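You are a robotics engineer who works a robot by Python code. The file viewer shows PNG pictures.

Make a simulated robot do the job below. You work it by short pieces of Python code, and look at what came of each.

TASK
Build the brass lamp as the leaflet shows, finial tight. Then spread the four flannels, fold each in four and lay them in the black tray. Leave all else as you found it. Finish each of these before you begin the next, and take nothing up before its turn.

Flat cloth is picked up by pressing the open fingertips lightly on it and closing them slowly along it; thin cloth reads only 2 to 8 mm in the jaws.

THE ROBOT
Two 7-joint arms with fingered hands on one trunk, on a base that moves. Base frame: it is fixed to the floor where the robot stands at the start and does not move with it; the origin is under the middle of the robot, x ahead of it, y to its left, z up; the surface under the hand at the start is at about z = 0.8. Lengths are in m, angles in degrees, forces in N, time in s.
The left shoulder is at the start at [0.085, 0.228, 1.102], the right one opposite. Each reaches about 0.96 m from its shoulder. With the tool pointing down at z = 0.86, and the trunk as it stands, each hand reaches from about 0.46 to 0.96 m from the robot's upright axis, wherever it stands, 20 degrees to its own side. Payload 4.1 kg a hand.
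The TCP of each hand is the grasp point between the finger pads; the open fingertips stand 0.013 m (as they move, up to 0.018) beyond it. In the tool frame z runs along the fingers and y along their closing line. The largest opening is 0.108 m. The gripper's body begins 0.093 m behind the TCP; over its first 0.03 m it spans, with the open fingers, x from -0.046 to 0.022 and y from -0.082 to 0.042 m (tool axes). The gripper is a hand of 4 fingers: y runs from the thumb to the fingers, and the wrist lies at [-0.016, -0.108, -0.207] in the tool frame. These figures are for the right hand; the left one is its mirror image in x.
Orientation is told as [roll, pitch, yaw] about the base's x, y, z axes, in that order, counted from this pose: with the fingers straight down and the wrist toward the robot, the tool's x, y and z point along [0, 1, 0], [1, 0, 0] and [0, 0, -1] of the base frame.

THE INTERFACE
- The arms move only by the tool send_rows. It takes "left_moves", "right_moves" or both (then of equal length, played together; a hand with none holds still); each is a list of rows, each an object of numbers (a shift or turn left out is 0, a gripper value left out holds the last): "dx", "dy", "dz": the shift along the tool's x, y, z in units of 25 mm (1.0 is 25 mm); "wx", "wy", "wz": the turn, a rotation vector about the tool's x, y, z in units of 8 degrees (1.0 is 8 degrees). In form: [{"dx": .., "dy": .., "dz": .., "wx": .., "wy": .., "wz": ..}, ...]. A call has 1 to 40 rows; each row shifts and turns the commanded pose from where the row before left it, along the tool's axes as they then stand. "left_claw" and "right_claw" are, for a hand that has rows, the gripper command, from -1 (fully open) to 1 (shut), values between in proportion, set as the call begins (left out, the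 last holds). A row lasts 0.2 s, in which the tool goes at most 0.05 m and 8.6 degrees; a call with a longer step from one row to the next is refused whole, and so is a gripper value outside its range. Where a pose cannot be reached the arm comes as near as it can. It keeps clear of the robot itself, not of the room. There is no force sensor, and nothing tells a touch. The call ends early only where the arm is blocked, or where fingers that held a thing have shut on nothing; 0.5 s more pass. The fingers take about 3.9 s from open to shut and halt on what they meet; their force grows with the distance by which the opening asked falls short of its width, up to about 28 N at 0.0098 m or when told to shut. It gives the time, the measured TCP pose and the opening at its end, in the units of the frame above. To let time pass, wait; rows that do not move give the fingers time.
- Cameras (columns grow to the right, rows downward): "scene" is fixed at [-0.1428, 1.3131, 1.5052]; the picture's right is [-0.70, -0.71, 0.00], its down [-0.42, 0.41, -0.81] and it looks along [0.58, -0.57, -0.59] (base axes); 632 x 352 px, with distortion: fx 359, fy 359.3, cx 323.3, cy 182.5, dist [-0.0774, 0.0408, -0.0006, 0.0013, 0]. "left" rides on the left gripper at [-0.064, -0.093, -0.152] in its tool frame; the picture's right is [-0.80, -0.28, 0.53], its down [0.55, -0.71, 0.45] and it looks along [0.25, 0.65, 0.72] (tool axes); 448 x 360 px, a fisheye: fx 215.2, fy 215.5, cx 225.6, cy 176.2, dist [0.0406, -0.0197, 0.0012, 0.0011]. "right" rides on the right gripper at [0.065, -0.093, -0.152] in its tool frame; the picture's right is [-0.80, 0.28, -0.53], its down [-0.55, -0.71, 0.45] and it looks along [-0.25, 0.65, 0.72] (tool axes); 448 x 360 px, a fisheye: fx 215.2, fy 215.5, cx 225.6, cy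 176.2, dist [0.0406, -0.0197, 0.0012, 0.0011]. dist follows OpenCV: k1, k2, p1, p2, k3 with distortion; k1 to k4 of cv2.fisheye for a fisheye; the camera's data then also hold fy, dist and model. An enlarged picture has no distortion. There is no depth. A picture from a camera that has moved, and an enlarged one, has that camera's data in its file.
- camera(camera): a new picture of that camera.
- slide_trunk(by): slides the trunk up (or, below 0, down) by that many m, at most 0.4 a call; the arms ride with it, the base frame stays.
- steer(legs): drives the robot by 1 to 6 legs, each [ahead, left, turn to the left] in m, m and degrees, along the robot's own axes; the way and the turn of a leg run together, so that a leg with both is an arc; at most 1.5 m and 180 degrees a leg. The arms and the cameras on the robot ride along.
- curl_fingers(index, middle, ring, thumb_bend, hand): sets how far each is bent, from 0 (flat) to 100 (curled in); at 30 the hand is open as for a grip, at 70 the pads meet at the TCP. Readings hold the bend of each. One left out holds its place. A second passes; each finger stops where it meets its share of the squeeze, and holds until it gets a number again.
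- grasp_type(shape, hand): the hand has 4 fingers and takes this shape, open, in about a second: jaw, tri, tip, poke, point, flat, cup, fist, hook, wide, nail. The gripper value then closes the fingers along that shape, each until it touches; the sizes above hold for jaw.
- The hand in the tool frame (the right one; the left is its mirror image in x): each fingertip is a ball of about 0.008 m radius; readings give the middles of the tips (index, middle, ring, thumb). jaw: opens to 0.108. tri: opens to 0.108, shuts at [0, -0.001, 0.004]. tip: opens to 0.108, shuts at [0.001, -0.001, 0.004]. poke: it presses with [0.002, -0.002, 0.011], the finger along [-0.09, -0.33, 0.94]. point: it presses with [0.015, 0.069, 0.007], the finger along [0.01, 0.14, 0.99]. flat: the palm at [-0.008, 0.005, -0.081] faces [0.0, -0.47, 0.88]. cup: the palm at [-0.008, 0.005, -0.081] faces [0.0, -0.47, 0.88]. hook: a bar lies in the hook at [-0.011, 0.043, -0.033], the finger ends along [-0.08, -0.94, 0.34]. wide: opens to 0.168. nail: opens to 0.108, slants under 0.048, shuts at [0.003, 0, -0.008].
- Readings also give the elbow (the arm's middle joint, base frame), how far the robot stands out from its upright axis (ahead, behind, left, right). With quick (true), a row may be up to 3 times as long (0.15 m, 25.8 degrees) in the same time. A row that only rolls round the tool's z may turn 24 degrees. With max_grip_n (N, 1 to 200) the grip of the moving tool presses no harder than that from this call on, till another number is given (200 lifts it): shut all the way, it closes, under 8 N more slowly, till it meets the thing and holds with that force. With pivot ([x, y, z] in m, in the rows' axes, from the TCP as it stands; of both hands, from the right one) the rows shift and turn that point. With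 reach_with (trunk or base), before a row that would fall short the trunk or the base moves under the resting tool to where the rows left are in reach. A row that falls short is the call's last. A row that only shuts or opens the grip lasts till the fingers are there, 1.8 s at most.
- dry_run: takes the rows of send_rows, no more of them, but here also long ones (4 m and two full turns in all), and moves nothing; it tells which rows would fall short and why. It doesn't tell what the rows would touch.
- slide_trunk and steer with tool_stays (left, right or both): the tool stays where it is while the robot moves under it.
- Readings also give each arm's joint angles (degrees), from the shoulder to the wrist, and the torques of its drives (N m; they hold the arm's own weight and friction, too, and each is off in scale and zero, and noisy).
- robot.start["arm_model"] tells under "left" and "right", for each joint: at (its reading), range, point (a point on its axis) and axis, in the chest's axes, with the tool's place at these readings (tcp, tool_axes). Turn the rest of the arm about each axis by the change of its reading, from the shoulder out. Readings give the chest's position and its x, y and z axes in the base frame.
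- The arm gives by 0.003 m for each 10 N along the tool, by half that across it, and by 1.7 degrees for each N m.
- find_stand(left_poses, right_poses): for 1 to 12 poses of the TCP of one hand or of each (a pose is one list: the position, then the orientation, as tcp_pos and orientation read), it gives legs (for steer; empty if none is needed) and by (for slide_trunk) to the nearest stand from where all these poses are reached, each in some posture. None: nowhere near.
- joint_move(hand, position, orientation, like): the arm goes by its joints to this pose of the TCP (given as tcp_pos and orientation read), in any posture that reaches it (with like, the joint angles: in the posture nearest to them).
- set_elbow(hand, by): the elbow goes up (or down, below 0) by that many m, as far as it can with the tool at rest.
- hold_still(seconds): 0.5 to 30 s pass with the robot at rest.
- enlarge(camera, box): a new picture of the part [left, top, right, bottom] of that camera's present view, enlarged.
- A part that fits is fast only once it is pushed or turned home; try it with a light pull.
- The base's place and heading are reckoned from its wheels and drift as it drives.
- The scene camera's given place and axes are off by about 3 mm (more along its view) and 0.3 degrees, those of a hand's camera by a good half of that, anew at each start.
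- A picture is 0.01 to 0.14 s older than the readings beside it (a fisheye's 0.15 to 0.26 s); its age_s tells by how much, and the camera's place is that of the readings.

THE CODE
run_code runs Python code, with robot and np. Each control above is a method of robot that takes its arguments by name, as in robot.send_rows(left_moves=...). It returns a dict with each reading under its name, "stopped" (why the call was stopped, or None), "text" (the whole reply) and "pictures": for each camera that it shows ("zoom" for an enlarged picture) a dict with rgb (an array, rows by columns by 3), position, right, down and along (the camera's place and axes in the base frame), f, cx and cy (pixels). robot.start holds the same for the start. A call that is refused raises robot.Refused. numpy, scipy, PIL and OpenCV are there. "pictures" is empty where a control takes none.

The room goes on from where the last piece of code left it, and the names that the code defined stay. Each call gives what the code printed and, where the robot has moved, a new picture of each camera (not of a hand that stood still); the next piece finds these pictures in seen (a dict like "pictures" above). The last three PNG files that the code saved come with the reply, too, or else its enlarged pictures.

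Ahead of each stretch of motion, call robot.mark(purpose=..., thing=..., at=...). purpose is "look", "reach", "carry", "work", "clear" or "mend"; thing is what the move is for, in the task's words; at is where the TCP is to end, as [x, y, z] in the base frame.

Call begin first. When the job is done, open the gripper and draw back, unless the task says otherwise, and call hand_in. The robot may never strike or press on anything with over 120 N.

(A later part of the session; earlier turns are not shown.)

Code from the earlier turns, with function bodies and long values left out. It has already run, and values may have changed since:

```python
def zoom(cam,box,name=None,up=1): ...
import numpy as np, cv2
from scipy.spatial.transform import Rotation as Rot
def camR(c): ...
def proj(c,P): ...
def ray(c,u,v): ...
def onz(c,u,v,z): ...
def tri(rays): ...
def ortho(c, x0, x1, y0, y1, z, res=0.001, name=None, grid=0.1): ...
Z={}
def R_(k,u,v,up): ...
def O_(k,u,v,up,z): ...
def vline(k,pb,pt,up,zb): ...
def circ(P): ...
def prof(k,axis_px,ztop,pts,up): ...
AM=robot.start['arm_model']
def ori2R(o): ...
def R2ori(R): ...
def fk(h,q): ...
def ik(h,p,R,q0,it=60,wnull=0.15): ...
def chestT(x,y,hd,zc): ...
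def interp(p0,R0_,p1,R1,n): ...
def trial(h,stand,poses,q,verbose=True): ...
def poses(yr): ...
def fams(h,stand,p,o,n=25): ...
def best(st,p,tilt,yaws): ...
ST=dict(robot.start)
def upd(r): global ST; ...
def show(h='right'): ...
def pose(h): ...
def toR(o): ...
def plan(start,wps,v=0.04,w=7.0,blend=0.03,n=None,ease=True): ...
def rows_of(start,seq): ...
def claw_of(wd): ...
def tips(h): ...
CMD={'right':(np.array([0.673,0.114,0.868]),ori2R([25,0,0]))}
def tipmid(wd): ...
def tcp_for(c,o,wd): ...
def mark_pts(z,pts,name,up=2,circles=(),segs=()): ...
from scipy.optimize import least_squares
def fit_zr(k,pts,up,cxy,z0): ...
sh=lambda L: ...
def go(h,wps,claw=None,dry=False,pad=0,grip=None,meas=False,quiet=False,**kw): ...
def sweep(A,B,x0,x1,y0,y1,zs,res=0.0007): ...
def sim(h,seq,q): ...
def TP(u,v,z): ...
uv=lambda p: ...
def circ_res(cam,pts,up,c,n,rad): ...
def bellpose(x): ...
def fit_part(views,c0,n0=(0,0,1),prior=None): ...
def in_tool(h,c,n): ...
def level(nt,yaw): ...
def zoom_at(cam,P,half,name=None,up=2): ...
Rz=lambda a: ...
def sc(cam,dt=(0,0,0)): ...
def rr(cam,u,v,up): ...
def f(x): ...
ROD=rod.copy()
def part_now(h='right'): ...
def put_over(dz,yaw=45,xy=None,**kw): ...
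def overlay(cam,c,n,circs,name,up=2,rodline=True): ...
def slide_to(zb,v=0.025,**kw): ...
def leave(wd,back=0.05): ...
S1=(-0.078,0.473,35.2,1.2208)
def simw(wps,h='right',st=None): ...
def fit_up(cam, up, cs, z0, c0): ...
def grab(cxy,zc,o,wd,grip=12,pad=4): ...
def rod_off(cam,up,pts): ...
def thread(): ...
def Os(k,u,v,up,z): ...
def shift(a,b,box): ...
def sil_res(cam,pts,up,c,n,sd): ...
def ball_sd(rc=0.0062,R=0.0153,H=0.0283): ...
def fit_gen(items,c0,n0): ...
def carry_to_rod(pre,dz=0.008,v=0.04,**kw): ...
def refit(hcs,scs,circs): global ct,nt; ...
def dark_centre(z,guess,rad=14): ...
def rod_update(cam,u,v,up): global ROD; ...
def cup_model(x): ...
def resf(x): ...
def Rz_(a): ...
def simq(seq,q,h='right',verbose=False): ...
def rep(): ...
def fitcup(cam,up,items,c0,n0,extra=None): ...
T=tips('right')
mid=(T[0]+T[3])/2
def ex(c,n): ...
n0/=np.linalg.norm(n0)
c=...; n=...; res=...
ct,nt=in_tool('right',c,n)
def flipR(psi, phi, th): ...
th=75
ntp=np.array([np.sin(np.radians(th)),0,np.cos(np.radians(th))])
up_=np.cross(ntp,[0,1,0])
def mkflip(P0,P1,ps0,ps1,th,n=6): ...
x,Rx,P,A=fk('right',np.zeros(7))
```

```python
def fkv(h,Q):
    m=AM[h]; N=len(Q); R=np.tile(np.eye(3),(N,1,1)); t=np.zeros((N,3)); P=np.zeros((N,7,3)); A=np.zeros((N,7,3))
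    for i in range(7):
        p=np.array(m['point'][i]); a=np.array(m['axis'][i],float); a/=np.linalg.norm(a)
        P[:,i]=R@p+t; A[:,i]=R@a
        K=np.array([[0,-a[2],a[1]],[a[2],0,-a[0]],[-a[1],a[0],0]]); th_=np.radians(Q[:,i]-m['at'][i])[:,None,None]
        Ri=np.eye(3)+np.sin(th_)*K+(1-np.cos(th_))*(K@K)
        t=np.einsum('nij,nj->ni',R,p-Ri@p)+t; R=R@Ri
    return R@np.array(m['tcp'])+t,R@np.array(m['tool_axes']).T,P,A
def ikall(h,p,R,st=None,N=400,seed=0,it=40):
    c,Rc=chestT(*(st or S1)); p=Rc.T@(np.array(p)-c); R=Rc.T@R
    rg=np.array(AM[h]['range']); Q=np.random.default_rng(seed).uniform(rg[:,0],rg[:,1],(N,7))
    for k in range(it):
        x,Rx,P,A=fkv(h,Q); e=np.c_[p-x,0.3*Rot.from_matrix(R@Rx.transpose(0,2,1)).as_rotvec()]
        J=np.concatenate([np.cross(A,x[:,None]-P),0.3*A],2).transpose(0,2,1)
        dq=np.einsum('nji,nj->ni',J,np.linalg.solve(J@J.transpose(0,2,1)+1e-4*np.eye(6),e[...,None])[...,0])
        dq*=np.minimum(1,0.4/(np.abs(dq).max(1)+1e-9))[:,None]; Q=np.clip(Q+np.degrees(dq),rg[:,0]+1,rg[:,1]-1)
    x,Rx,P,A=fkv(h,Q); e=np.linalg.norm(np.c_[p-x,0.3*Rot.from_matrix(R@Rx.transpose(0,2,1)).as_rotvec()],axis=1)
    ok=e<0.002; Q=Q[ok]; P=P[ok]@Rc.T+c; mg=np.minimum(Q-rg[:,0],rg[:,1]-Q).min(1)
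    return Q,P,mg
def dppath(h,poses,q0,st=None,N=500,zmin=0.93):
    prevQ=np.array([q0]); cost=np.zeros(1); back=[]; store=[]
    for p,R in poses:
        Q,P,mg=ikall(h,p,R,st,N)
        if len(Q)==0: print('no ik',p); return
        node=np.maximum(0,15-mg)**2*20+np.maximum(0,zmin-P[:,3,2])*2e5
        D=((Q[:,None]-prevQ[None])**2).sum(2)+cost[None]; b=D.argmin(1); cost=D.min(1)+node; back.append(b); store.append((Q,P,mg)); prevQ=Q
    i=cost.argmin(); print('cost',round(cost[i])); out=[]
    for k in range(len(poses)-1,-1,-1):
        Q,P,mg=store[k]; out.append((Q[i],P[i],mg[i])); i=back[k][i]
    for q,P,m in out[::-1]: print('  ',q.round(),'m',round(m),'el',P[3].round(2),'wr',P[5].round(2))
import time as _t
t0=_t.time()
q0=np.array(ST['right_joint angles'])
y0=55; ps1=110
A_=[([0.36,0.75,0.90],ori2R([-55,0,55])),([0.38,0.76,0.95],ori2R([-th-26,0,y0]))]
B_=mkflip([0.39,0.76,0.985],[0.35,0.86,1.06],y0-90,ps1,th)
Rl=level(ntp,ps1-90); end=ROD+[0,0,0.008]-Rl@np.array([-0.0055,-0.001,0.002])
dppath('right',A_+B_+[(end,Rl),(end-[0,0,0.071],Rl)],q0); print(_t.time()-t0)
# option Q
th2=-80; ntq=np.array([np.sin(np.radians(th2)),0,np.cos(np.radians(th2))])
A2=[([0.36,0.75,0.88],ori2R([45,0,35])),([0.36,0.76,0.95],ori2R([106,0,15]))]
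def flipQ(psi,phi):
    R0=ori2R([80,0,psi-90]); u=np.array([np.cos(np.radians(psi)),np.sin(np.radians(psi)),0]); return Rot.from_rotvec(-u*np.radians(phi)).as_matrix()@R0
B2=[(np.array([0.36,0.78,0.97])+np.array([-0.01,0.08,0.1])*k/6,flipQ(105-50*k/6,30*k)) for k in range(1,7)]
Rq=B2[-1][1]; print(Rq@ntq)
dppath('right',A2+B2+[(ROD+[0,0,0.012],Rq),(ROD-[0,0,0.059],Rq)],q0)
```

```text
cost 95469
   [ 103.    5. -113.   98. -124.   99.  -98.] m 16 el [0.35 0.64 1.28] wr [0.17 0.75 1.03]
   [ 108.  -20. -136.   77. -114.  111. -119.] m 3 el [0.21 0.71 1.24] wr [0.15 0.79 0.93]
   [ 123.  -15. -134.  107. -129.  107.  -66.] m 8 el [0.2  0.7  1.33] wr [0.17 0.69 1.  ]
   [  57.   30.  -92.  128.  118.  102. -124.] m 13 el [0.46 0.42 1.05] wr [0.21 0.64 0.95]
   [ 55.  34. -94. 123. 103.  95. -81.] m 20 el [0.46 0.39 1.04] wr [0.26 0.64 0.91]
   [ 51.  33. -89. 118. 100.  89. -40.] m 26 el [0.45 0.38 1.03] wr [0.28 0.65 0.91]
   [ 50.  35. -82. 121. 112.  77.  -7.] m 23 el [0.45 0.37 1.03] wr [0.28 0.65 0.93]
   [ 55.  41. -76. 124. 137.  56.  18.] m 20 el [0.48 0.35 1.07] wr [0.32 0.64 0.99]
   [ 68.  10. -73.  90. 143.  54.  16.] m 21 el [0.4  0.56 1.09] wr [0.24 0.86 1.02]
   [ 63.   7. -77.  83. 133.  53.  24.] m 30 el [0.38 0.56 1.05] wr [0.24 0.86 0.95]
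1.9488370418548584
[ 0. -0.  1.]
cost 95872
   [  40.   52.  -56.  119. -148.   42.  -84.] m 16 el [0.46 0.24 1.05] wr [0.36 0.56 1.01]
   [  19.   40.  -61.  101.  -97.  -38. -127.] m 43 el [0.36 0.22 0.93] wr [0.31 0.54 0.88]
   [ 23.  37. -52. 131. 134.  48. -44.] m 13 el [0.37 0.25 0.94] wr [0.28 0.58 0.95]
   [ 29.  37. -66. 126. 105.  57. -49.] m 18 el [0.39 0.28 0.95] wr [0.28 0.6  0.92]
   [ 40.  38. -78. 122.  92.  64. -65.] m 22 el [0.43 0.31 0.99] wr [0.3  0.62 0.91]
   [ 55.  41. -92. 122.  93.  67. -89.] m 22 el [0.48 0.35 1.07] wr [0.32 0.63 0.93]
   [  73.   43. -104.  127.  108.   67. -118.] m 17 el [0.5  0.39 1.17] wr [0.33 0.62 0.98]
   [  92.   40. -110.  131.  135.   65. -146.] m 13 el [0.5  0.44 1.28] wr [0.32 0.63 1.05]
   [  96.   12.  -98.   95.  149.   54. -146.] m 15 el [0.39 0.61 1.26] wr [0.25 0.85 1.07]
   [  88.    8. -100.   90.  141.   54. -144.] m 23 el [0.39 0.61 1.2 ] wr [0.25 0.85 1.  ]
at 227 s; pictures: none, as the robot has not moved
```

```python
def ikmany(h,Pw,Rw,st=None,seed=0,it=35,Q=None):
    c,Rc=chestT(*(st or S1)); p=(np.array(Pw)-c)@Rc; R=Rc.T@Rw
    rg=np.array(AM[h]['range']); N=len(p)
    if Q is None: Q=np.random.default_rng(seed).uniform(rg[:,0],rg[:,1],(N,7))
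    for k in range(it+1):
        x,Rx,P,A=fkv(h,Q); e=np.c_[p-x,0.3*Rot.from_matrix(R@Rx.transpose(0,2,1)).as_rotvec()]
        if k==it: break
        J=np.concatenate([np.cross(A,x[:,None]-P),0.3*A],2).transpose(0,2,1)
        dq=np.einsum('nji,nj->ni',J,np.linalg.solve(J@J.transpose(0,2,1)+1e-4*np.eye(6),e[...,None])[...,0])
        dq*=np.minimum(1,0.4/(np.abs(dq).max(1)+1e-9))[:,None]; Q=np.clip(Q+np.degrees(dq),rg[:,0]+1,rg[:,1]-1)
    ok=np.linalg.norm(e,axis=1)<0.002; mg=np.minimum(Q-rg[:,0],rg[:,1]-Q).min(1)
    return ok,Q,P@Rc.T+c,mg
rng=np.random.default_rng(1)
def layer(kind,val,th,N=6000):
    psi=rng.uniform(-180,180,N); Z3=Rot.from_euler('z',psi[:,None],degrees=True)
    if kind=='roll':
        R=(Z3*Rot.from_matrix(ori2R([val,0,0]))).as_matrix()
        Pw=rng.uniform([0.30,0.68,0.88],[0.42,0.80,1.0],(N,3))
    elif kind=='flip':
        R0=ori2R([-th,0,0]); R1=Rot.from_euler('y',val,degrees=True)*Rot.from_matrix(R0)
        R=(Z3*Rot.from_euler('x',rng.uniform(-8,8,N)[:,None],degrees=True)*R1).as_matrix()
        Pw=rng.uniform([0.30,0.66,0.93],[0.44,0.84,1.08],(N,3))
    else:
        R=(Z3*Rot.from_matrix(ori2R([180-th,0,0]))).as_matrix(); Pw=np.tile(val,(N,1))
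    ok,Q,P,mg=ikmany('right',Pw,R,seed=int(rng.integers(1e6)))
    camz=(Pw+R@np.array([0.069,-0.1,-0.163]))[:,2]
    ok&=(mg>8)&(P[:,3,2]>0.98)&(P[:,5,2]>0.895)&(camz>0.85)
    return Q[ok],P[ok],mg[ok],Pw[ok],R[ok]
def dp2(layers,q0):
    prevQ=np.array([q0]); pP=np.array([pose('right')[0]]); cost=np.zeros(1); back=[]
    for Q,P,mg,Pw,R in layers:
        D=(Q**2).sum(1)[:,None]+(prevQ**2).sum(1)[None]-2*Q@prevQ.T+((Pw[:,None]-pP[None])**2).sum(2)*1e5+cost[None]
        back.append(D.argmin(1)); cost=D.min(1)+np.maximum(0,20-mg)**2*10+(Pw[:,2]-0.9)*3000; prevQ=Q; pP=Pw
    i=cost.argmin(); print('cost',round(cost[i])); out=[]
    for k in range(len(layers)-1,-1,-1):
        out.append([a[i] for a in layers[k]]); i=back[k][i]
    for q,P,m,pw,R in out[::-1]: print('  ',q.round(),'m',round(m),'el',P[3].round(2),'wr',P[5].round(2),'tcp',pw.round(2),R2ori(R).round())
    return out[::-1]
res={}
for th_,rolls,sg in ((66,[-50,-92],1),(66,[-50,-92],-1),(-66,[30,60,92],1),(-66,[30,60,92],-1)):
    L=[layer('roll',a,th_) for a in rolls]+[layer('flip',sg*f,th_) for f in (30,60,90,120,150,180)]+[layer('end',ROD+[0,0,0.014],th_),layer('end',ROD-[0,0,0.057],th_)]
    print(th_,sg,[len(l[0]) for l in L])
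    if min(len(l[0]) for l in L)>0: res[th_,sg]=dp2(L,q0)
```

```text
66 1 [590, 195, 512, 565, 529, 382, 296, 166, 283, 233]
cost 41026
   [ 115.    7. -116.   96. -115.   85.  -98.] m 30 el [0.33 0.64 1.36] wr [0.19 0.78 1.09] tcp [0.38 0.78 0.94] [-50.   0.  55.]
   [ 109.  -12. -131.   76. -118.  106. -121.] m 9 el [0.25 0.7  1.27] wr [0.18 0.82 0.97] tcp [0.41 0.79 0.96] [-92.   0.  54.]
   [ 103.   13. -119.   65.  -82.  101. -131.] m 14 el [0.39 0.61 1.3 ] wr [0.35 0.87 1.11] tcp [0.43 0.71 0.96] [-64.  30.  12.]
   [  82.   43. -104.   70.  -36.   72.  -78.] m 43 el [0.51 0.41 1.22] wr [0.57 0.71 1.1 ] tcp [0.41 0.77 0.93] [-52.  59. -85.]
   [ 71.  56. -95.  89. -38.  36. -87.] m 52 el [0.51 0.31 1.2 ] wr [0.54 0.62 1.07] tcp [0.44 0.78 0.94] [ 24.  82. -27.]
   [ 57.  52. -87.  99. -62. -10. -75.] m 45 el [0.49 0.29 1.12] wr [0.44 0.6  1.  ] tcp [0.43 0.83 0.96] [116.  60.  41.]
   [ 65.  52. -97.  97. -77. -35. -77.] m 47 el [0.51 0.32 1.15] wr [0.43 0.6  0.99] tcp [0.44 0.83 1.02] [113.  30.  36.]
   [  69.   47. -101.  101.  -78.  -52. -106.] m 43 el [0.51 0.35 1.16] wr [0.38 0.62 1.  ] tcp [0.37 0.84 1.07] [107.   0.  33.]
   [  75.    9.  -97.   63.  -65.  -52. -103.] m 32 el [0.39 0.58 1.12] wr [0.28 0.87 0.99] tcp [0.28 1.08 1.09] [114.   0.  32.]
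   [  67.    3.  -97.   53.  -70.  -55. -104.] m 26 el [0.36 0.58 1.06] wr [0.26 0.87 0.92] tcp [0.28 1.08 1.02] [114.   0.  27.]
66 -1 [552, 165, 352, 244, 132, 70, 102, 158, 315, 227]
cost 41214
   [ 106.    5. -125.   75.  -68.  101.  -74.] m 14 el [0.35 0.64 1.3 ] wr [0.25 0.85 1.06] tcp [0.32 0.68 0.91] [-50.   0. -14.]
   [  72.   44. -108.   80.   -5.   97.  -43.] m 18 el [0.5  0.38 1.17] wr [0.54 0.67 0.99] tcp [0.31 0.68 0.98] [ -92.    0. -121.]
   [  77.   49. -121.   88.   23.   77.  -21.] m 26 el [0.51 0.36 1.2 ] wr [0.57 0.61 0.98] tcp [0.37 0.73 0.96] [ -70.  -30. -157.]
   [  76.   47. -117.  100.   49.   78.  -16.] m 30 el [0.51 0.37 1.19] wr [0.51 0.62 0.96] tcp [0.35 0.78 1.03] [ -80.  -59. -160.]
   [  63.   51. -105.  107.   62.   70.    1.] m 37 el [0.5  0.31 1.14] wr [0.48 0.58 0.93] tcp [0.37 0.77 1.03] [ 24. -87.  92.]
   [ 49.  44. -88. 111.  69.  68.  16.] m 33 el [0.47 0.31 1.05] wr [0.4  0.61 0.91] tcp [0.34 0.78 1.06] [119. -60.   3.]
   [ 51.  40. -86. 110.  92.  68.  30.] m 34 el [0.47 0.34 1.05] wr [0.38 0.64 0.9 ] tcp [0.39 0.82 1.04] [116. -30.  10.]
   [ 53.  42. -83. 118. 116.  63.  41.] m 26 el [0.48 0.34 1.06] wr [0.35 0.63 0.93] tcp [0.39 0.83 1.04] [117.   0.  19.]
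   [ 68.   9. -77.  85. 127.  49.  39.] m 32 el [0.39 0.56 1.08] wr [0.27 0.87 0.99] tcp [0.28 1.08 1.09] [114.   0.  29.]
   [ 62.   2. -80.  77. 123.  60.  36.] m 25 el [0.35 0.58 1.04] wr [0.23 0.87 0.92] tcp [0.28 1.08 1.02] [114.   0.  17.]
-66 1 [725, 420, 247, 446, 632, 591, 413, 320, 188, 350, 275]
cost 30553
   [  75.   54.  -88.  108. -134.   34.  -84.] m 30 el [0.51 0.33 1.22] wr [0.42 0.61 1.07] tcp [0.41 0.77 0.9 ] [30.  0. 44.]
   [  57.   62.  -79.  106. -143.    4.  -72.] m 21 el [0.5  0.24 1.16] wr [0.45 0.53 1.  ] tcp [0.41 0.74 0.91] [60.  0. 42.]
   [  47.   53.  -76.   99. -134.  -24.  -73.] m 30 el [0.48 0.26 1.08] wr [0.42 0.55 0.93] tcp [0.34 0.77 0.95] [92.  0. 48.]
   [  53.   51.  -63.  101. -114.   32.  -72.] m 43 el [0.49 0.29 1.1 ] wr [0.44 0.62 1.06] tcp [0.4  0.82 0.94] [64. 30. 26.]
   [ 53.  56. -69.  97. -85.  32. -68.] m 47 el [0.49 0.26 1.12] wr [0.48 0.59 1.06] tcp [0.43 0.78 0.94] [68. 60. 16.]
   [ 51.  58. -72. 102. -65.  29. -56.] m 42 el [0.49 0.24 1.12] wr [0.47 0.57 1.06] tcp [0.4  0.77 0.95] [156.  89.  91.]
   [ 56.  58. -78. 106. -32.  32. -59.] m 38 el [0.5  0.26 1.13] wr [0.47 0.59 1.08] tcp [0.35 0.78 1.01] [-109.   60. -174.]
   [ 46.  49. -79.  99.  -5.  40. -70.] m 45 el [0.47 0.27 1.06] wr [0.48 0.6  0.97] tcp [0.34 0.79 0.97] [-111.   30. -178.]
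   [ 51.  44. -82. 108.  27.  39. -72.] m 36 el [0.47 0.32 1.06] wr [0.42 0.65 0.99] tcp [0.3  0.84 1.05] [-112.    0. -176.]
   [ 62.  11. -74.  73.  31.  32. -72.] m 34 el [0.39 0.54 1.05] wr [0.37 0.88 1.02] tcp [0.28 1.08 1.09] [-114.    0.  176.]
   [ 54.   6. -73.  69.  31.  31. -82.] m 29 el [0.36 0.53 1.  ] wr [0.34 0.87 0.95] tcp [0.28 1.08 1.02] [-114.    0.  169.]
-66 -1 [696, 415, 239, 334, 264, 106, 94, 114, 193, 332, 288]
cost 56123
   [ 100.   10. -110.   86.  -93.   97.   26.] m 18 el [0.38 0.62 1.27] wr [0.21 0.81 1.07] tcp [0.36 0.76 0.89] [ 30.   0. -67.]
   [  77.   23. -106.   55.  -28.  103.  114.] m 12 el [0.45 0.52 1.15] wr [0.5  0.82 1.02] tcp [0.32 0.69 0.93] [ 60.   0. 158.]
   [  61.   35. -102.   53.    2.   96.  138.] m 19 el [0.47 0.4  1.08] wr [0.62 0.65 0.9 ] tcp [0.39 0.68 0.93] [ 92.  -0. 110.]
   [ 58.  34. -81.  48. -10.  94. 111.] m 21 el [0.47 0.4  1.07] wr [0.64 0.67 0.96] tcp [0.42 0.73 0.95] [ 63. -30. 111.]
   [ 56.  28. -78.  46.  -0.  98.  87.] m 17 el [0.45 0.43 1.04] wr [0.62 0.7  0.94] tcp [0.4  0.76 0.97] [ 51. -59. 117.]
   [ 58.  23. -81.  52.  21.  98.  61.] m 17 el [0.44 0.46 1.04] wr [0.57 0.75 0.93] tcp [0.37 0.82 1.03] [ -24.  -89. -180.]
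   [ 55.  21. -74.  53.  15. 100.  29.] m 15 el [0.42 0.46 1.02] wr [0.55 0.76 0.93] tcp [0.36 0.83 1.04] [-106.  -60. -116.]
   [ 52.  31. -77.  71.  18.  91. -19.] m 24 el [0.45 0.4  1.03] wr [0.53 0.71 0.93] tcp [0.37 0.81 1.06] [-119.  -30. -137.]
   [ 61.  32. -78.  69.   1.  90. -35.] m 25 el [0.47 0.42 1.08] wr [0.55 0.74 1.02] tcp [0.34 0.83 1.08] [-111.   -0. -140.]
   [ 67.   2. -75.  42.  11.  66. -44.] m 25 el [0.36 0.59 1.07] wr [0.43 0.92 1.02] tcp [0.28 1.08 1.09] [-114.    0. -165.]
   [ 60.   1. -75.  44.  12.  59. -54.] m 24 el [0.34 0.57 1.03] wr [0.41 0.9  0.95] tcp [0.28 1.08 1.02] [-114.    0. -174.]
at 227 s; pictures: none, as the robot has not moved
```

```python
robot.mark(purpose='mend',thing='flared cup: turn it wide end up',at=[0.37,0.75,0.862])
r=go('right',[([0.37,0.75,0.862],[45,0,44])],w=6,quiet=True); show()
Z['h']=zoom('right',[170,180,250,260],'a',2)
uvs=proj(sc(robot.camera(camera='scene')['pictures']['scene']),np.array([pose('right')[0]]))[0]; print(uvs)
Z['s']=zoom('scene',[int(uvs[0])-22,int(uvs[1])-14,int(uvs[0])+24,int(uvs[1])+20],'b',2)
```

```text
err mm [ 1.4 -1.6 -0.3] deg [ 0.    0.14 -0.1 ] torq [18.5, 6.44, 10.69, 1.62, 0.33, -0.8, 0.09]
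t 230.1 right pos [0.3714, 0.7484, 0.8617] ori [45.1, 0.1, 43.9] w 0.0208 bend [63.0, 100.0, 100.0, 62.0]
  tips [[0.0009, 0.0172, 0.0035], [-0.0089, -0.0025, -0.0638], [-0.0266, -0.005, -0.0707], [-0.0005, -0.0193, 0.0032]]
  q [59.6, 57.6, -81.1, 113.3, -151.1, 23.6, -71.4] elbow [0.501, 0.275, 1.149] chest [-0.0772, 0.4747, 1.2185]
[340.9755 208.6541]
at 230 s; pictures: scene, right, a.png, b.png
```

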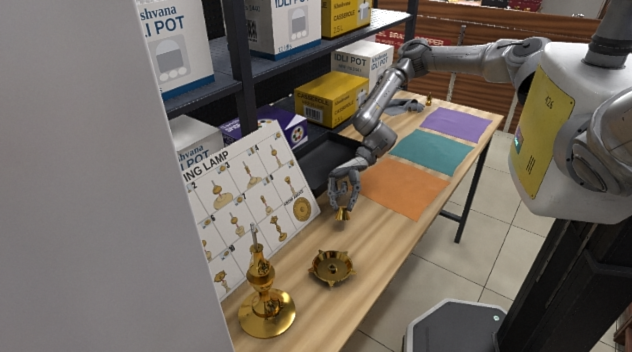

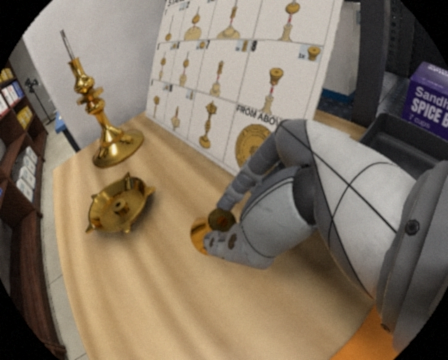

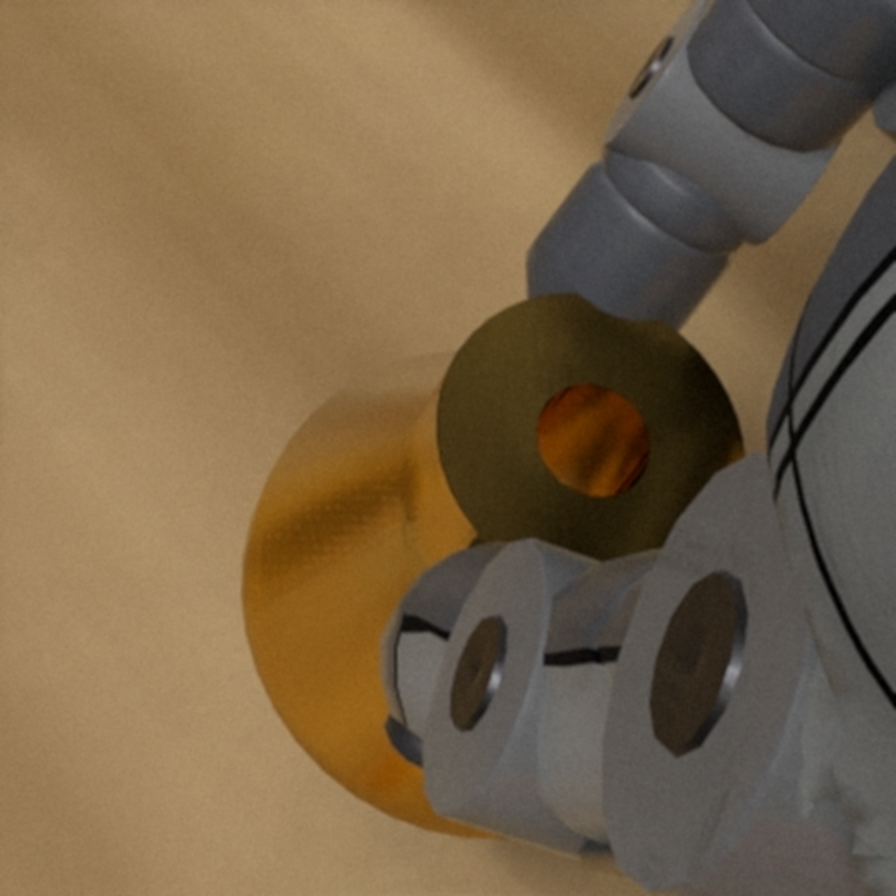

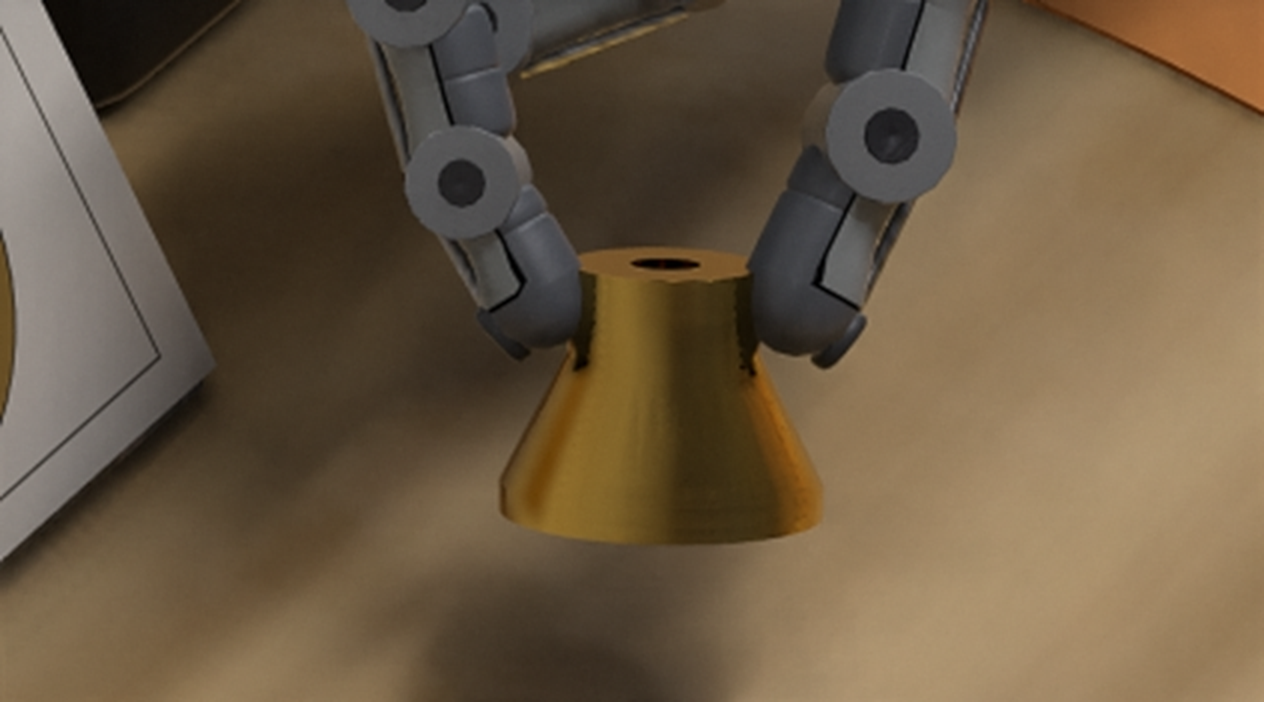

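```python
T=tips('right'); mid=(T[0]+T[3])/2
n0=np.array([-0.3,0.3,-1.]); n0/=np.linalg.norm(n0)
c,n,res_=fitcup(Z['h'],2,[(0,0,[(593,440)]),(0,0.0133,[(560,294),(437,425),(740,440),(470,530)]),(0.0314,0.0226,[(242,590),(300,428),(300,750),(460,835)])],mid-n0*0.006,n0,ex)
print(c,n,res_,'tilt from down',np.degrees(np.arccos(-n[2]))); ct,nt=in_tool('right',c,n); print(ct,nt,'rel',np.degrees(np.arctan2(nt[0],nt[2])),'h of tips',((T[[0,3]]-c)@n*1000).round(1))
def flipS(yaw,phi,th,tilt=0):
    return (Rot.from_euler('z',yaw,degrees=True)*Rot.from_euler('x',tilt,degrees=True)*Rot.from_euler('y',phi,degrees=True)).as_matrix()@ori2R([-th,0,0])
thq=-72
W1=[([0.37,0.76,0.90],[72,0,44]),([0.37,0.77,0.945],[98,0,44])]
for yaws in ([44,35,25,15,8,3,0],[44,40,35,25,15,5,0],[44,28,15,8,4,2,0]):
    W2=[([0.37,0.77,0.945+0.012*k*(k>3)],flipS(yaws[k],30*k,thq)) for k in range(0,7)]
    Rl=W2[-1][1]
    W3=[([0.31,0.96,1.10],Rl),(ROD+[0,0,0.014],Rl),(ROD-[0,0,0.057],Rl)]
    go('right',W1+W2,dry=True) if len(plan(CMD['right'],W1+W2))<=40 else print('long',len(plan(CMD['right'],W1+W2)))
    seq=plan(CMD['right'],W1+W2+W3); out=simq(seq,np.array(ST['right_joint angles']))
    print(yaws,len(seq),'minmargin',round(min(x[2] for x in out)),'maxerr %.3f'%max(x[1] for x in out))
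    for k in list(range(0,len(out),5))+[len(out)-1]: print('  ',k,out[k][0].round(),out[k][3].round(2),out[k][4].round(2))
```

```text
[0.3707 0.7469 0.862 ] [-0.3747  0.3523 -0.8576] [-1.3  0.6  1.5  3.   0.7  2.7  2.   0.6  4.3  2.1 -1.2  3.9  2.2] tilt from down 30.949469737320424
[-0.0003 -0.0016 -0.0006] [-0.245  -0.0242  0.9692] rel -14.18348890720009 h of tips [3.3 4.2]
39 rows: every row is in reach
right fingertips at the last pose, as now bent (base frame): [[0.354, 0.773, 1.017], [0.373, 0.705, 1.005], [0.376, 0.693, 1.02], [0.39, 0.771, 1.019]]
[44, 35, 25, 15, 8, 3, 0] 50 minmargin 19 maxerr 0.000
   0 [  55.   57.  -77.  110. -145.   20.  -79.] [0.49 0.26 1.13] [0.41 0.56 0.99]
   5 [  52.   55.  -85.   97. -122.  -23.  -86.] [0.49 0.26 1.11] [0.44 0.54 0.93]
   10 [  58.   57.  -88.  101. -112.  -20.  -94.] [0.5  0.27 1.14] [0.44 0.55 0.97]
   15 [  47.   57.  -65.  106. -102.   19.  -89.] [0.48 0.24 1.1 ] [0.43 0.56 1.04]
   20 [ 49.  55. -65. 104. -88.  33. -70.] [0.48 0.25 1.1 ] [0.44 0.58 1.06]
   25 [ 46.  53. -63.  99. -68.  41. -59.] [0.48 0.26 1.08] [0.47 0.59 1.05]
   30 [ 42.  51. -58.  98. -47.  47. -47.] [0.46 0.25 1.06] [0.5  0.58 1.05]
   35 [ 32.  46. -53.  97. -28.  49. -39.] [0.43 0.24 1.  ] [0.5  0.57 1.  ]
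   40 [ 34.  35. -53.  97. -19.  41. -30.] [0.41 0.31 0.97] [0.46 0.64 1.  ]
   45 [ 51.  14. -57.  77. -17.  34. -30.] [0.39 0.48 1.  ] [0.4  0.82 1.05]
   49 [ 52.   2. -60.  54. -11.  44. -42.] [0.33 0.55 0.99] [0.38 0.88 0.97]
39 rows: every row is in reach
right fingertips at the last pose, as now bent (base frame): [[0.354, 0.773, 1.017], [0.373, 0.705, 1.005], [0.376, 0.693, 1.02], [0.39, 0.771, 1.019]]
[44, 40, 35, 25, 15, 5, 0] 50 minmargin 8 maxerr 0.000
   0 [  55.   57.  -77.  110. -145.   20.  -79.] [0.49 0.26 1.13] [0.41 0.56 0.99]
   5 [  52.   55.  -85.   97. -122.  -23.  -86.] [0.49 0.26 1.11] [0.44 0.54 0.93]
   10 [  58.   57.  -88.  101. -112.  -20.  -94.] [0.5  0.27 1.14] [0.44 0.55 0.97]
   15 [  83.   56. -111.  104. -108.   -9.  -64.] [0.51 0.33 1.26] [0.44 0.57 1.04]
   20 [ 106.   41. -137.   99. -128.  -25.    4.] [0.48 0.45 1.36] [0.48 0.6  1.06]
   25 [ 106.   38. -138.   94. -139.  -40.   47.] [0.47 0.47 1.36] [0.5  0.61 1.05]
   30 [ 102.   44. -132.   93. -140.  -53.   77.] [0.49 0.43 1.34] [0.52 0.6  1.05]
   35 [  89.   49. -121.   93. -134.  -61.   96.] [0.51 0.38 1.27] [0.5  0.58 1.  ]
   40 [  83.   44. -110.   91. -124.  -60.  107.] [0.51 0.4  1.23] [0.46 0.64 1.  ]
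   45 [  90.   23. -104.   70. -117.  -53.  115.] [0.45 0.55 1.24] [0.4  0.82 1.05]
   49 [  84.    6. -108.   45. -119.  -59.  121.] [0.38 0.61 1.17] [0.38 0.88 0.97]
40 rows: every row is in reach
right fingertips at the last pose, as now bent (base frame): [[0.354, 0.772, 1.017], [0.373, 0.705, 1.006], [0.376, 0.692, 1.02], [0.39, 0.771, 1.019]]
[44, 28, 15, 8, 4, 2, 0] 50 minmargin 19 maxerr 0.000
   0 [  55.   57.  -77.  110. -145.   20.  -79.] [0.49 0.26 1.13] [0.41 0.56 0.99]
   5 [  52.   55.  -85.   97. -122.  -23.  -86.] [0.49 0.26 1.11] [0.44 0.54 0.93]
   10 [  58.   57.  -88.  101. -112.  -19.  -94.] [0.5  0.27 1.14] [0.44 0.55 0.97]
   15 [  32.   50.  -45.  110. -118.   32.  -83.] [0.44 0.22 1.02] [0.41 0.56 1.03]
   20 [  33.   46.  -40.  110. -113.   50.  -55.] [0.43 0.24 1.01] [0.41 0.57 1.06]
   25 [ 33.  45. -41. 103. -91.  53. -44.] [0.43 0.25 1.  ] [0.45 0.58 1.05]
   30 [ 31.  43. -39.  98. -66.  57. -34.] [0.42 0.26 0.99] [0.48 0.58 1.06]
   35 [ 25.  37. -37.  94. -46.  58. -26.] [0.38 0.26 0.95] [0.49 0.57 1.  ]
   40 [ 28.  27. -40.  93. -38.  48. -16.] [0.37 0.32 0.93] [0.46 0.64 1.  ]
   45 [ 46.   8. -46.  73. -37.  40. -18.] [0.36 0.49 0.97] [0.4  0.81 1.05]
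   49 [ 49.  -3. -49.  50. -28.  48. -34.] [0.31 0.55 0.98] [0.38 0.88 0.97]
at 230 s; pictures: scene
```

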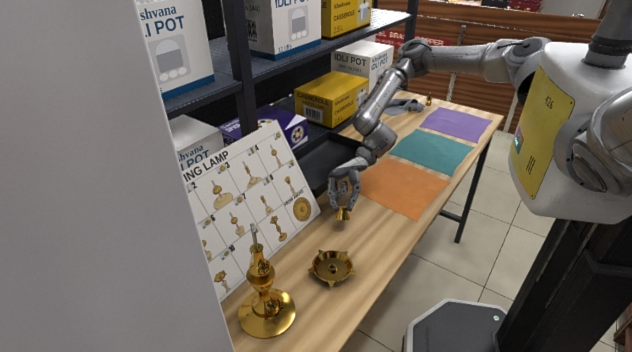

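```python
e=np.r_[n[:2],0]; e/=np.linalg.norm(e); al0=np.arccos(-n[2])
def arcpt(al,h): return e*(0.0226*np.cos(al)-(0.034-h)*np.sin(al))+np.array([0,0,0.0226*np.sin(al)+(0.034-h)*np.cos(al)])
Lp=mid-arcpt(al0,0.0045); print('low rim',Lp); Lp[2]=0.8002
mt=pose('right')[1].T@(mid-pose('right')[0]); off=CMD['right'][0]-pose('right')[0]
W=[]
for f_ in (0,0.33,0.66,1):
    oo=[45+18*f_,0,44]; W.append((Lp+arcpt(al0*(1-f_),0.0045+0.0025*f_)-ori2R(oo)@mt+off,oo))
robot.mark(purpose='mend',thing='flared cup: seat it deeper in the pinch',at=list(W[-1][0]))
r=go('right',W,v=0.007,w=4,blend=0.002,quiet=True); show()
T=tips('right'); mid=(T[0]+T[3])/2; print('tips z',T[:,2].round(4))
Z['h']=zoom('right',[180,185,260,265],'a',2)
uvs=proj(sc(robot.camera(camera='scene')['pictures']['scene']),np.array([pose('right')[0]]))[0]; print(uvs)
Z['s']=zoom('scene',[int(uvs[0])-22,int(uvs[1])-14,int(uvs[0])+24,int(uvs[1])+20],'b',2)
```

```text
low rim [0.372  0.7466 0.8226]
err mm [ 1.7 -1.   1.7] deg [ 0.07 -0.07 -0.  ] torq [14.42, 7.56, 7.57, 1.47, 0.38, -0.14, -0.2]
t 232.4 right pos [0.3587, 0.7612, 0.8305] ori [63.0, -0.1, 44.0] w 0.0216 bend [63.0, 100.0, 100.0, 61.0]
  tips [[0.0009, 0.0172, 0.0035], [-0.0089, -0.0025, -0.0638], [-0.0266, -0.005, -0.0707], [-0.0005, -0.0193, 0.0032]]
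  q [43.8, 52.7, -72.8, 100.7, -143.3, 1.5, -82.8] elbow [0.468, 0.253, 1.062] chest [-0.0778, 0.4744, 1.2177]
tips z [0.8297 0.8515 0.8389 0.8286]
[340.6533 221.2152]
at 232 s; pictures: scene, right, a.png, b.png
```

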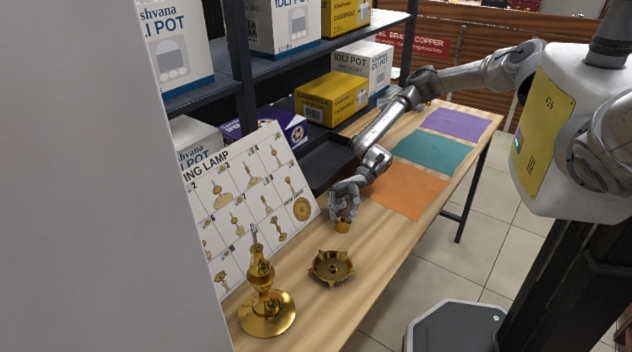

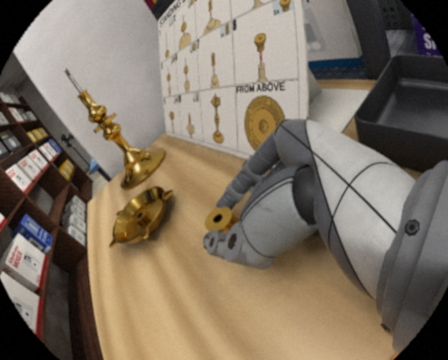

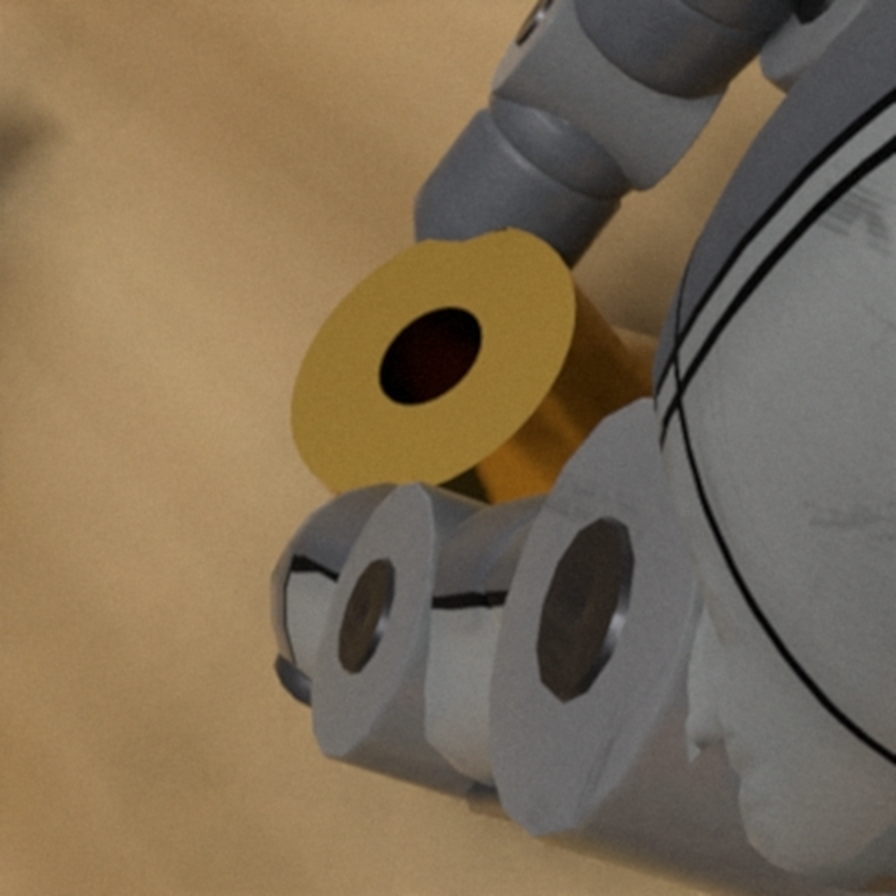

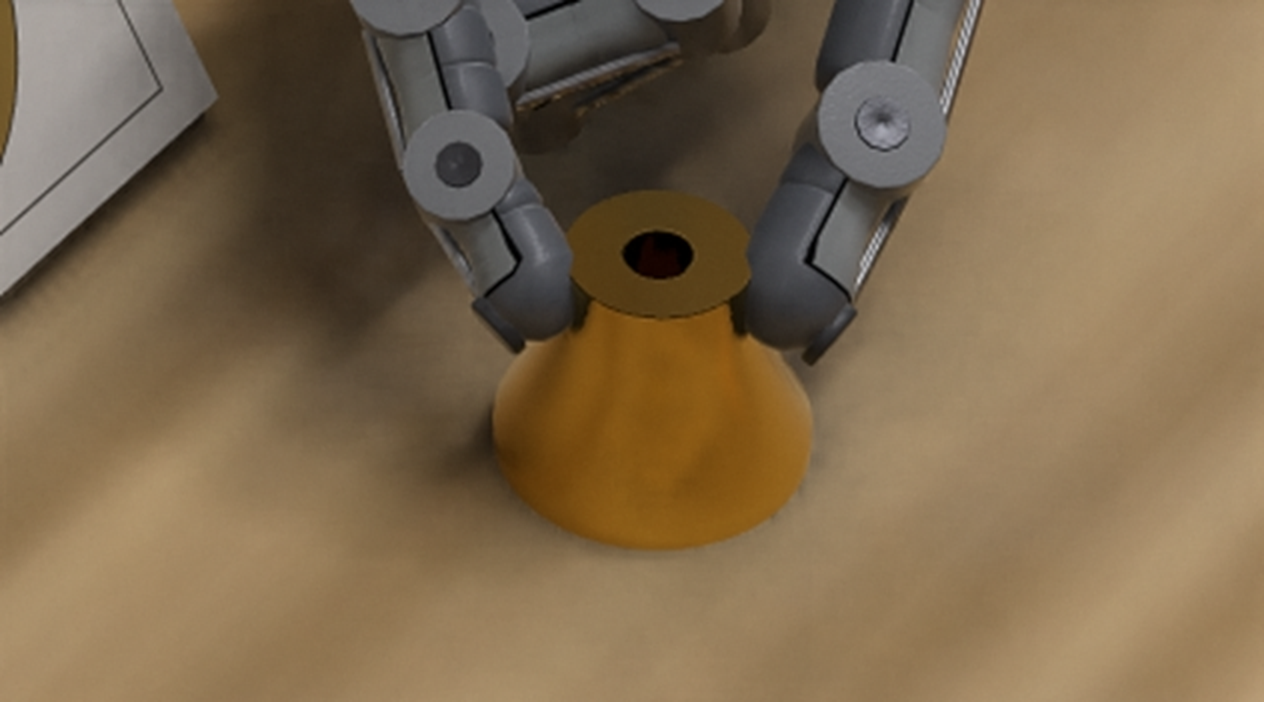

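```python
pc=O_('h',431,356,2,0.8341); zh=pose('right')[1][:,2].copy(); zh[2]=0; zh/=np.linalg.norm(zh)
print(pc,'tips beyond axis mm',((T[[0,3]]-pc)@zh*1000).round(1),'along closing',((T[[0,3]]-pc)@pose('right')[1][:,1]*1000).round(1))
ct,nt=in_tool('right',pc,np.array([0,0,-1.])); print(ct,nt)
thq=-63
yaws=[44,33,22,13,7,3,0]; zs=[0.87,0.895,0.915,0.935,0.96,0.995,1.03]
W2=[([0.358,0.762+0.004*k,zs[k]],flipS(yaws[k],30*k,thq)) for k in range(0,7)]
Rl=W2[-1][1]; W3=[([0.31,0.96,1.10],Rl),(ROD+[0,0,0.014],Rl),(ROD-[0,0,0.057],Rl)]
go('right',W2,dry=True,w=6)
seq=plan(CMD['right'],W2+W3,w=6); out=simq(seq,np.array(ST['right_joint angles']))
uq=np.cross(nt,[0,1,0])
for k in list(range(0,len(out),4))+[len(out)-1]: print('  ',k,out[k][0].round(),out[k][3].round(2),out[k][4].round(2),'cam',(seq[k][0]+seq[k][1]@[0.069,-0.1,-0.163]).round(2),'g.u %.2f'%(seq[k][1]@uq)[2])
```

```text
[0.3565 0.7623 0.8341] tips beyond axis mm [1.3 0.3] along closing [ 18.  -18.5]
[ 0.0042 -0.0008  0.0004] [-0.891  -0.0017  0.454 ]
34 rows: every row is in reach
right fingertips at the last pose, as now bent (base frame): [[0.342, 0.789, 1.031], [0.361, 0.723, 1.009], [0.364, 0.709, 1.022], [0.378, 0.787, 1.032]]
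   0 [  45.   53.  -73.  101. -135.    2.  -90.] [0.47 0.25 1.07] [0.41 0.55 0.93] cam [0.36 0.61 0.98] g.u -0.00
   4 [  46.   54.  -67.  105. -115.   19.  -91.] [0.47 0.25 1.08] [0.41 0.56 0.99] cam [0.39 0.64 1.05] g.u -0.01
   8 [  48.   53.  -66.  103. -100.   32.  -80.] [0.48 0.26 1.09] [0.43 0.58 1.03] cam [0.43 0.67 1.07] g.u -0.01
   12 [ 49.  52. -66. 100. -84.  40. -73.] [0.48 0.27 1.09] [0.45 0.6  1.05] cam [0.47 0.69 1.07] g.u -0.01
   16 [ 47.  50. -63.  95. -68.  46. -68.] [0.48 0.27 1.07] [0.48 0.6  1.04] cam [0.51 0.69 1.04] g.u -0.00
   20 [ 42.  47. -60.  91. -52.  52. -64.] [0.46 0.27 1.04] [0.5  0.6  1.02] cam [0.54 0.69 1.  ] g.u -0.01
   24 [ 38.  44. -57.  90. -38.  55. -57.] [0.44 0.27 1.01] [0.51 0.6  1.  ] cam [0.53 0.68 0.95] g.u -0.00
   28 [ 32.  40. -54.  91. -25.  55. -49.] [0.42 0.27 0.98] [0.5  0.6  0.97] cam [0.51 0.67 0.92] g.u -0.00
   32 [ 28.  35. -51.  95. -15.  50. -42.] [0.39 0.28 0.95] [0.46 0.61 0.96] cam [0.46 0.69 0.9 ] g.u -0.00
   36 [ 42.  20. -54.  85. -14.  40. -40.] [0.39 0.42 0.96] [0.42 0.75 1.01] cam [0.42 0.83 0.96] g.u 0.00
   40 [ 53.   1. -58.  56.  -7.  46. -48.] [0.34 0.55 1.  ] [0.38 0.89 1.  ] cam [0.38 0.96 0.94] g.u 0.00
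   42 [ 52.  -2. -61.  46.  -3.  53. -54.] [0.31 0.56 0.99] [0.38 0.89 0.94] cam [0.38 0.97 0.88] g.u 0.00
at 232 s; pictures: scene
```

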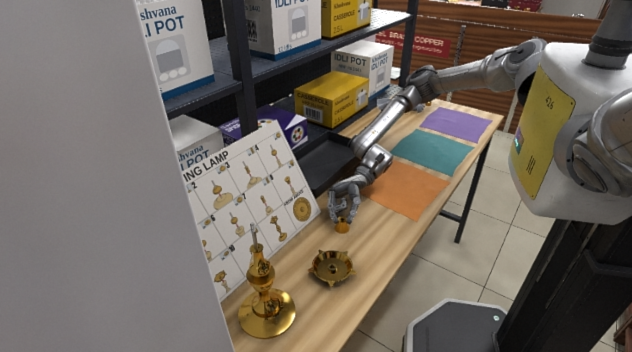

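```python
zs=[0.85,0.875,0.89,0.905,0.935,0.98,1.03]
W2=[([0.358,0.762+0.003*k,zs[k]],flipS(yaws[k],30*k,thq)) for k in range(0,7)]
robot.mark(purpose='mend',thing='flared cup: turn it wide end up',at=list(W2[-1][0]))
r=go('right',W2,w=5.6,v=0.02,blend=0.012,quiet=True); show()
Z['h']=zoom('right',[180,185,260,265],'a',2)
uvs=proj(sc(robot.camera(camera='scene')['pictures']['scene']),np.array([pose('right')[0]]))[0]; print(uvs)
Z['s']=zoom('scene',[int(uvs[0])-26,int(uvs[1])-24,int(uvs[0])+30,int(uvs[1])+14],'b',2)
```

```text
err mm [ 1.9 -0.6 -0.1] deg [-0.   0.4 -0. ] torq [16.1, 5.51, 9.68, 4.47, 0.02, 1.29, -0.1]
t 240.1 right pos [0.3599, 0.7794, 1.0299] ori [-117.0, -0.4, 180.0] w 0.0215 bend [63.0, 100.0, 100.0, 61.0]
  tips [[0.001, 0.0161, 0.0037], [-0.0089, -0.0025, -0.0638], [-0.0266, -0.005, -0.0707], [-0.0009, -0.0198, 0.0029]]
  q [32.9, 45.1, -62.9, 102.1, 4.0, 48.1, -57.5] elbow [0.425, 0.252, 0.992] chest [-0.0775, 0.4747, 1.2173]
[337.4195 164.1719]
at 240 s; pictures: scene, right, a.png, b.png
```

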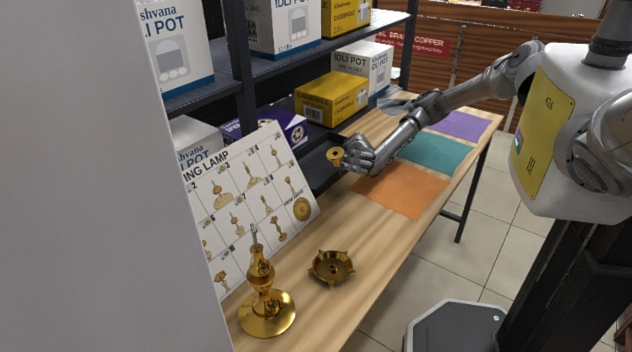

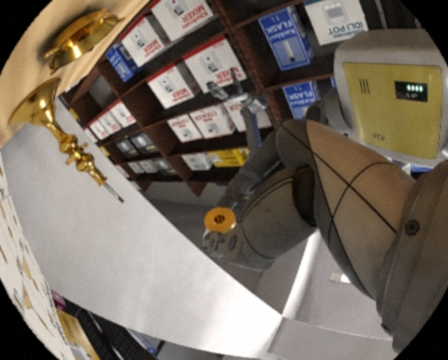

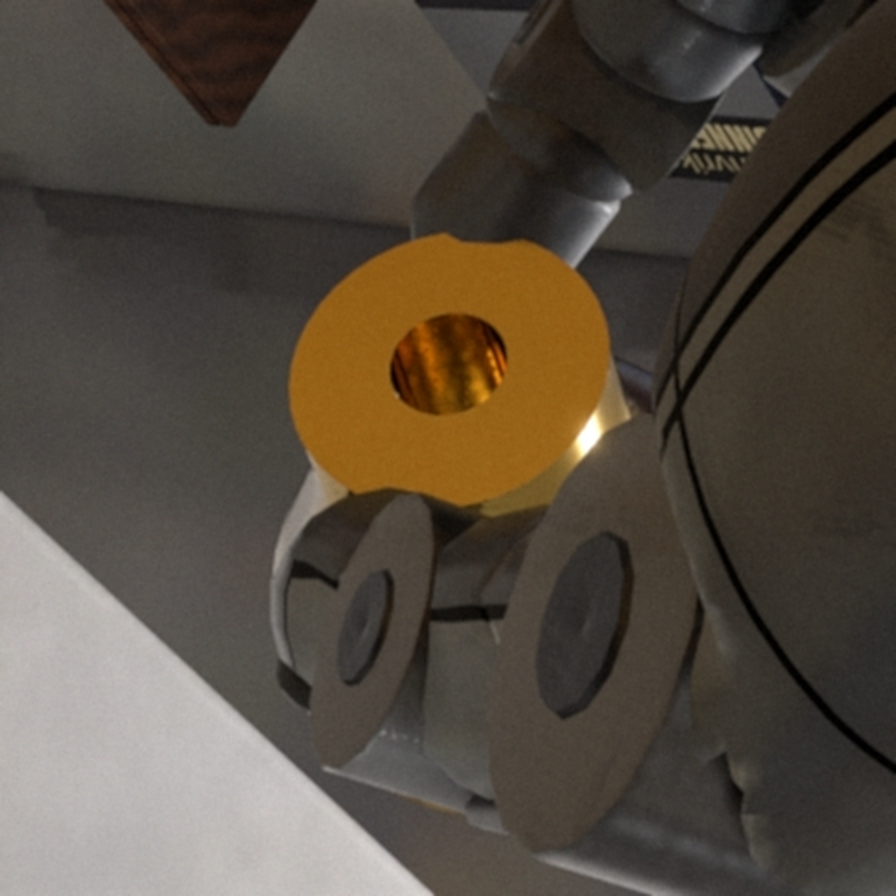

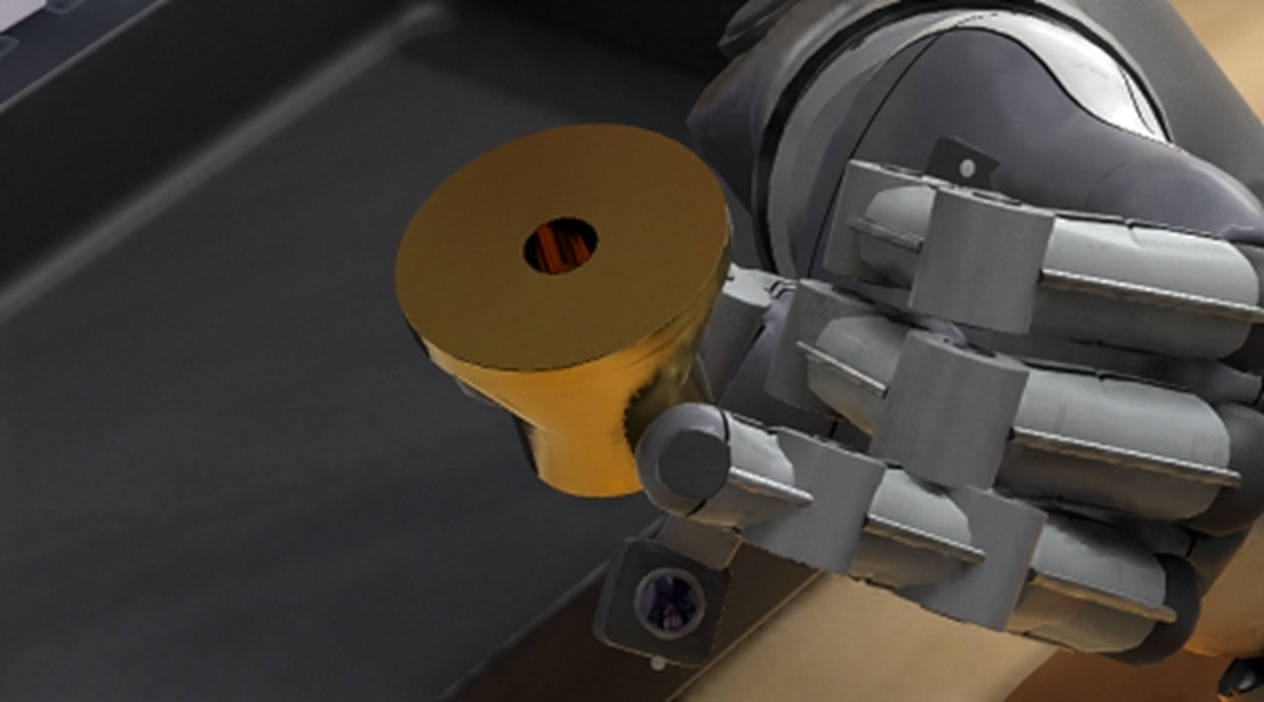

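```python
def fitmulti(views,c0,n0,extra=None):
    a=np.cross(n0,[1,0,0]); a/=np.linalg.norm(a); b=np.cross(n0,a); nv=sum(v[3] for v in views)
    def un(x):
        n=n0+a*x[3]+b*x[4]; return x[:3],n/np.linalg.norm(n)
    def f(x):
        c,n=un(x); out=[]; k=5
        for cam,up,items,free in views:
            sh=np.zeros(2)
            if free: sh=x[k:k+2]; k+=2; out+=list(sh*0.01)
            for h,rad,pts in items:
                u=np.cross(n,a); u/=np.linalg.norm(u); v=np.cross(n,u); t=np.linspace(0,2*np.pi,2880)
                P=c+n*h+rad*(np.outer(np.cos(t),u)+np.outer(np.sin(t),v)); uvp=(proj(cam,P)+0.5)*up-0.5+sh
                for p in pts:
                    if rad==0: out+=list(uvp[0]-p)
                    else: out.append(np.linalg.norm(uvp-p,axis=1).min())
        if extra: out+=extra(c,n)
        return out
    s=least_squares(f,np.r_[c0,0,0,np.zeros(2*nv)],x_scale=[1e-3]*3+[0.03]*2+[5]*(2*nv),diff_step=None); c,n=un(s.x); print('shift',s.x[5:].round(),'res',np.round(s.fun,1)); return c,n
T=tips('right'); mid=(T[0]+T[3])/2
n0=np.array([0,0.3,1.]); n0/=np.linalg.norm(n0)
c,n=fitmulti([(Z['h'],2,[(0,0,[(449,364)]),(0,0.0133,[(289,385),(610,345),(445,234),(460,505),(320,470),(575,265),(345,277),(565,447)])],0),
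  (sc(Z['s']),2,[(0.0344,0,[(561,245)]),(0.0344,0.0226,[(396,268),(728,222),(605,124),(520,370),(470,157),(670,320)]),(0,0.0133,[(595,497),(540,474)])],1)],mid-n0*0.006,n0,lambda c,n:list(np.array(ex(c,n))*0.3))
print(c,n,'lean',np.degrees(np.arccos(n[2]))); ct,nt=in_tool('right',c,n); print(ct,nt,'rel',np.degrees(np.arctan2(nt[0],nt[2])),'h of tips',((T[[0,3]]-c)@n*1000).round(1))
overlay(Z['h'],c,n,[(0,0.0133),(0.0124,0.0133),(0.0344,0.0226)],'a',2,False)
overlay(sc(Z['s']),c,n,[(0,0.0133),(0.0124,0.0133),(0.0344,0.0226)],'b',2,False)
```

```text
shift [ 28. -36.] res [-1.1 -1.7  1.1  0.3  1.3  0.2  2.2  2.8  0.1  3.1  0.3 -0.4 -0.  -1.1
  2.2  2.1  1.9  0.4  3.2  0.3  0.5  2.1 -0.3  1.3 -0.4]
[0.362  0.7791 1.0267] [0.02   0.322  0.9465] lean 18.82230523892949
[ 0.0027 -0.0022 -0.0017] [-0.6973 -0.0134  0.7167] rel -44.21364217758152 h of tips [4.8 6. ]
at 240 s; pictures: a.png, b.png
```

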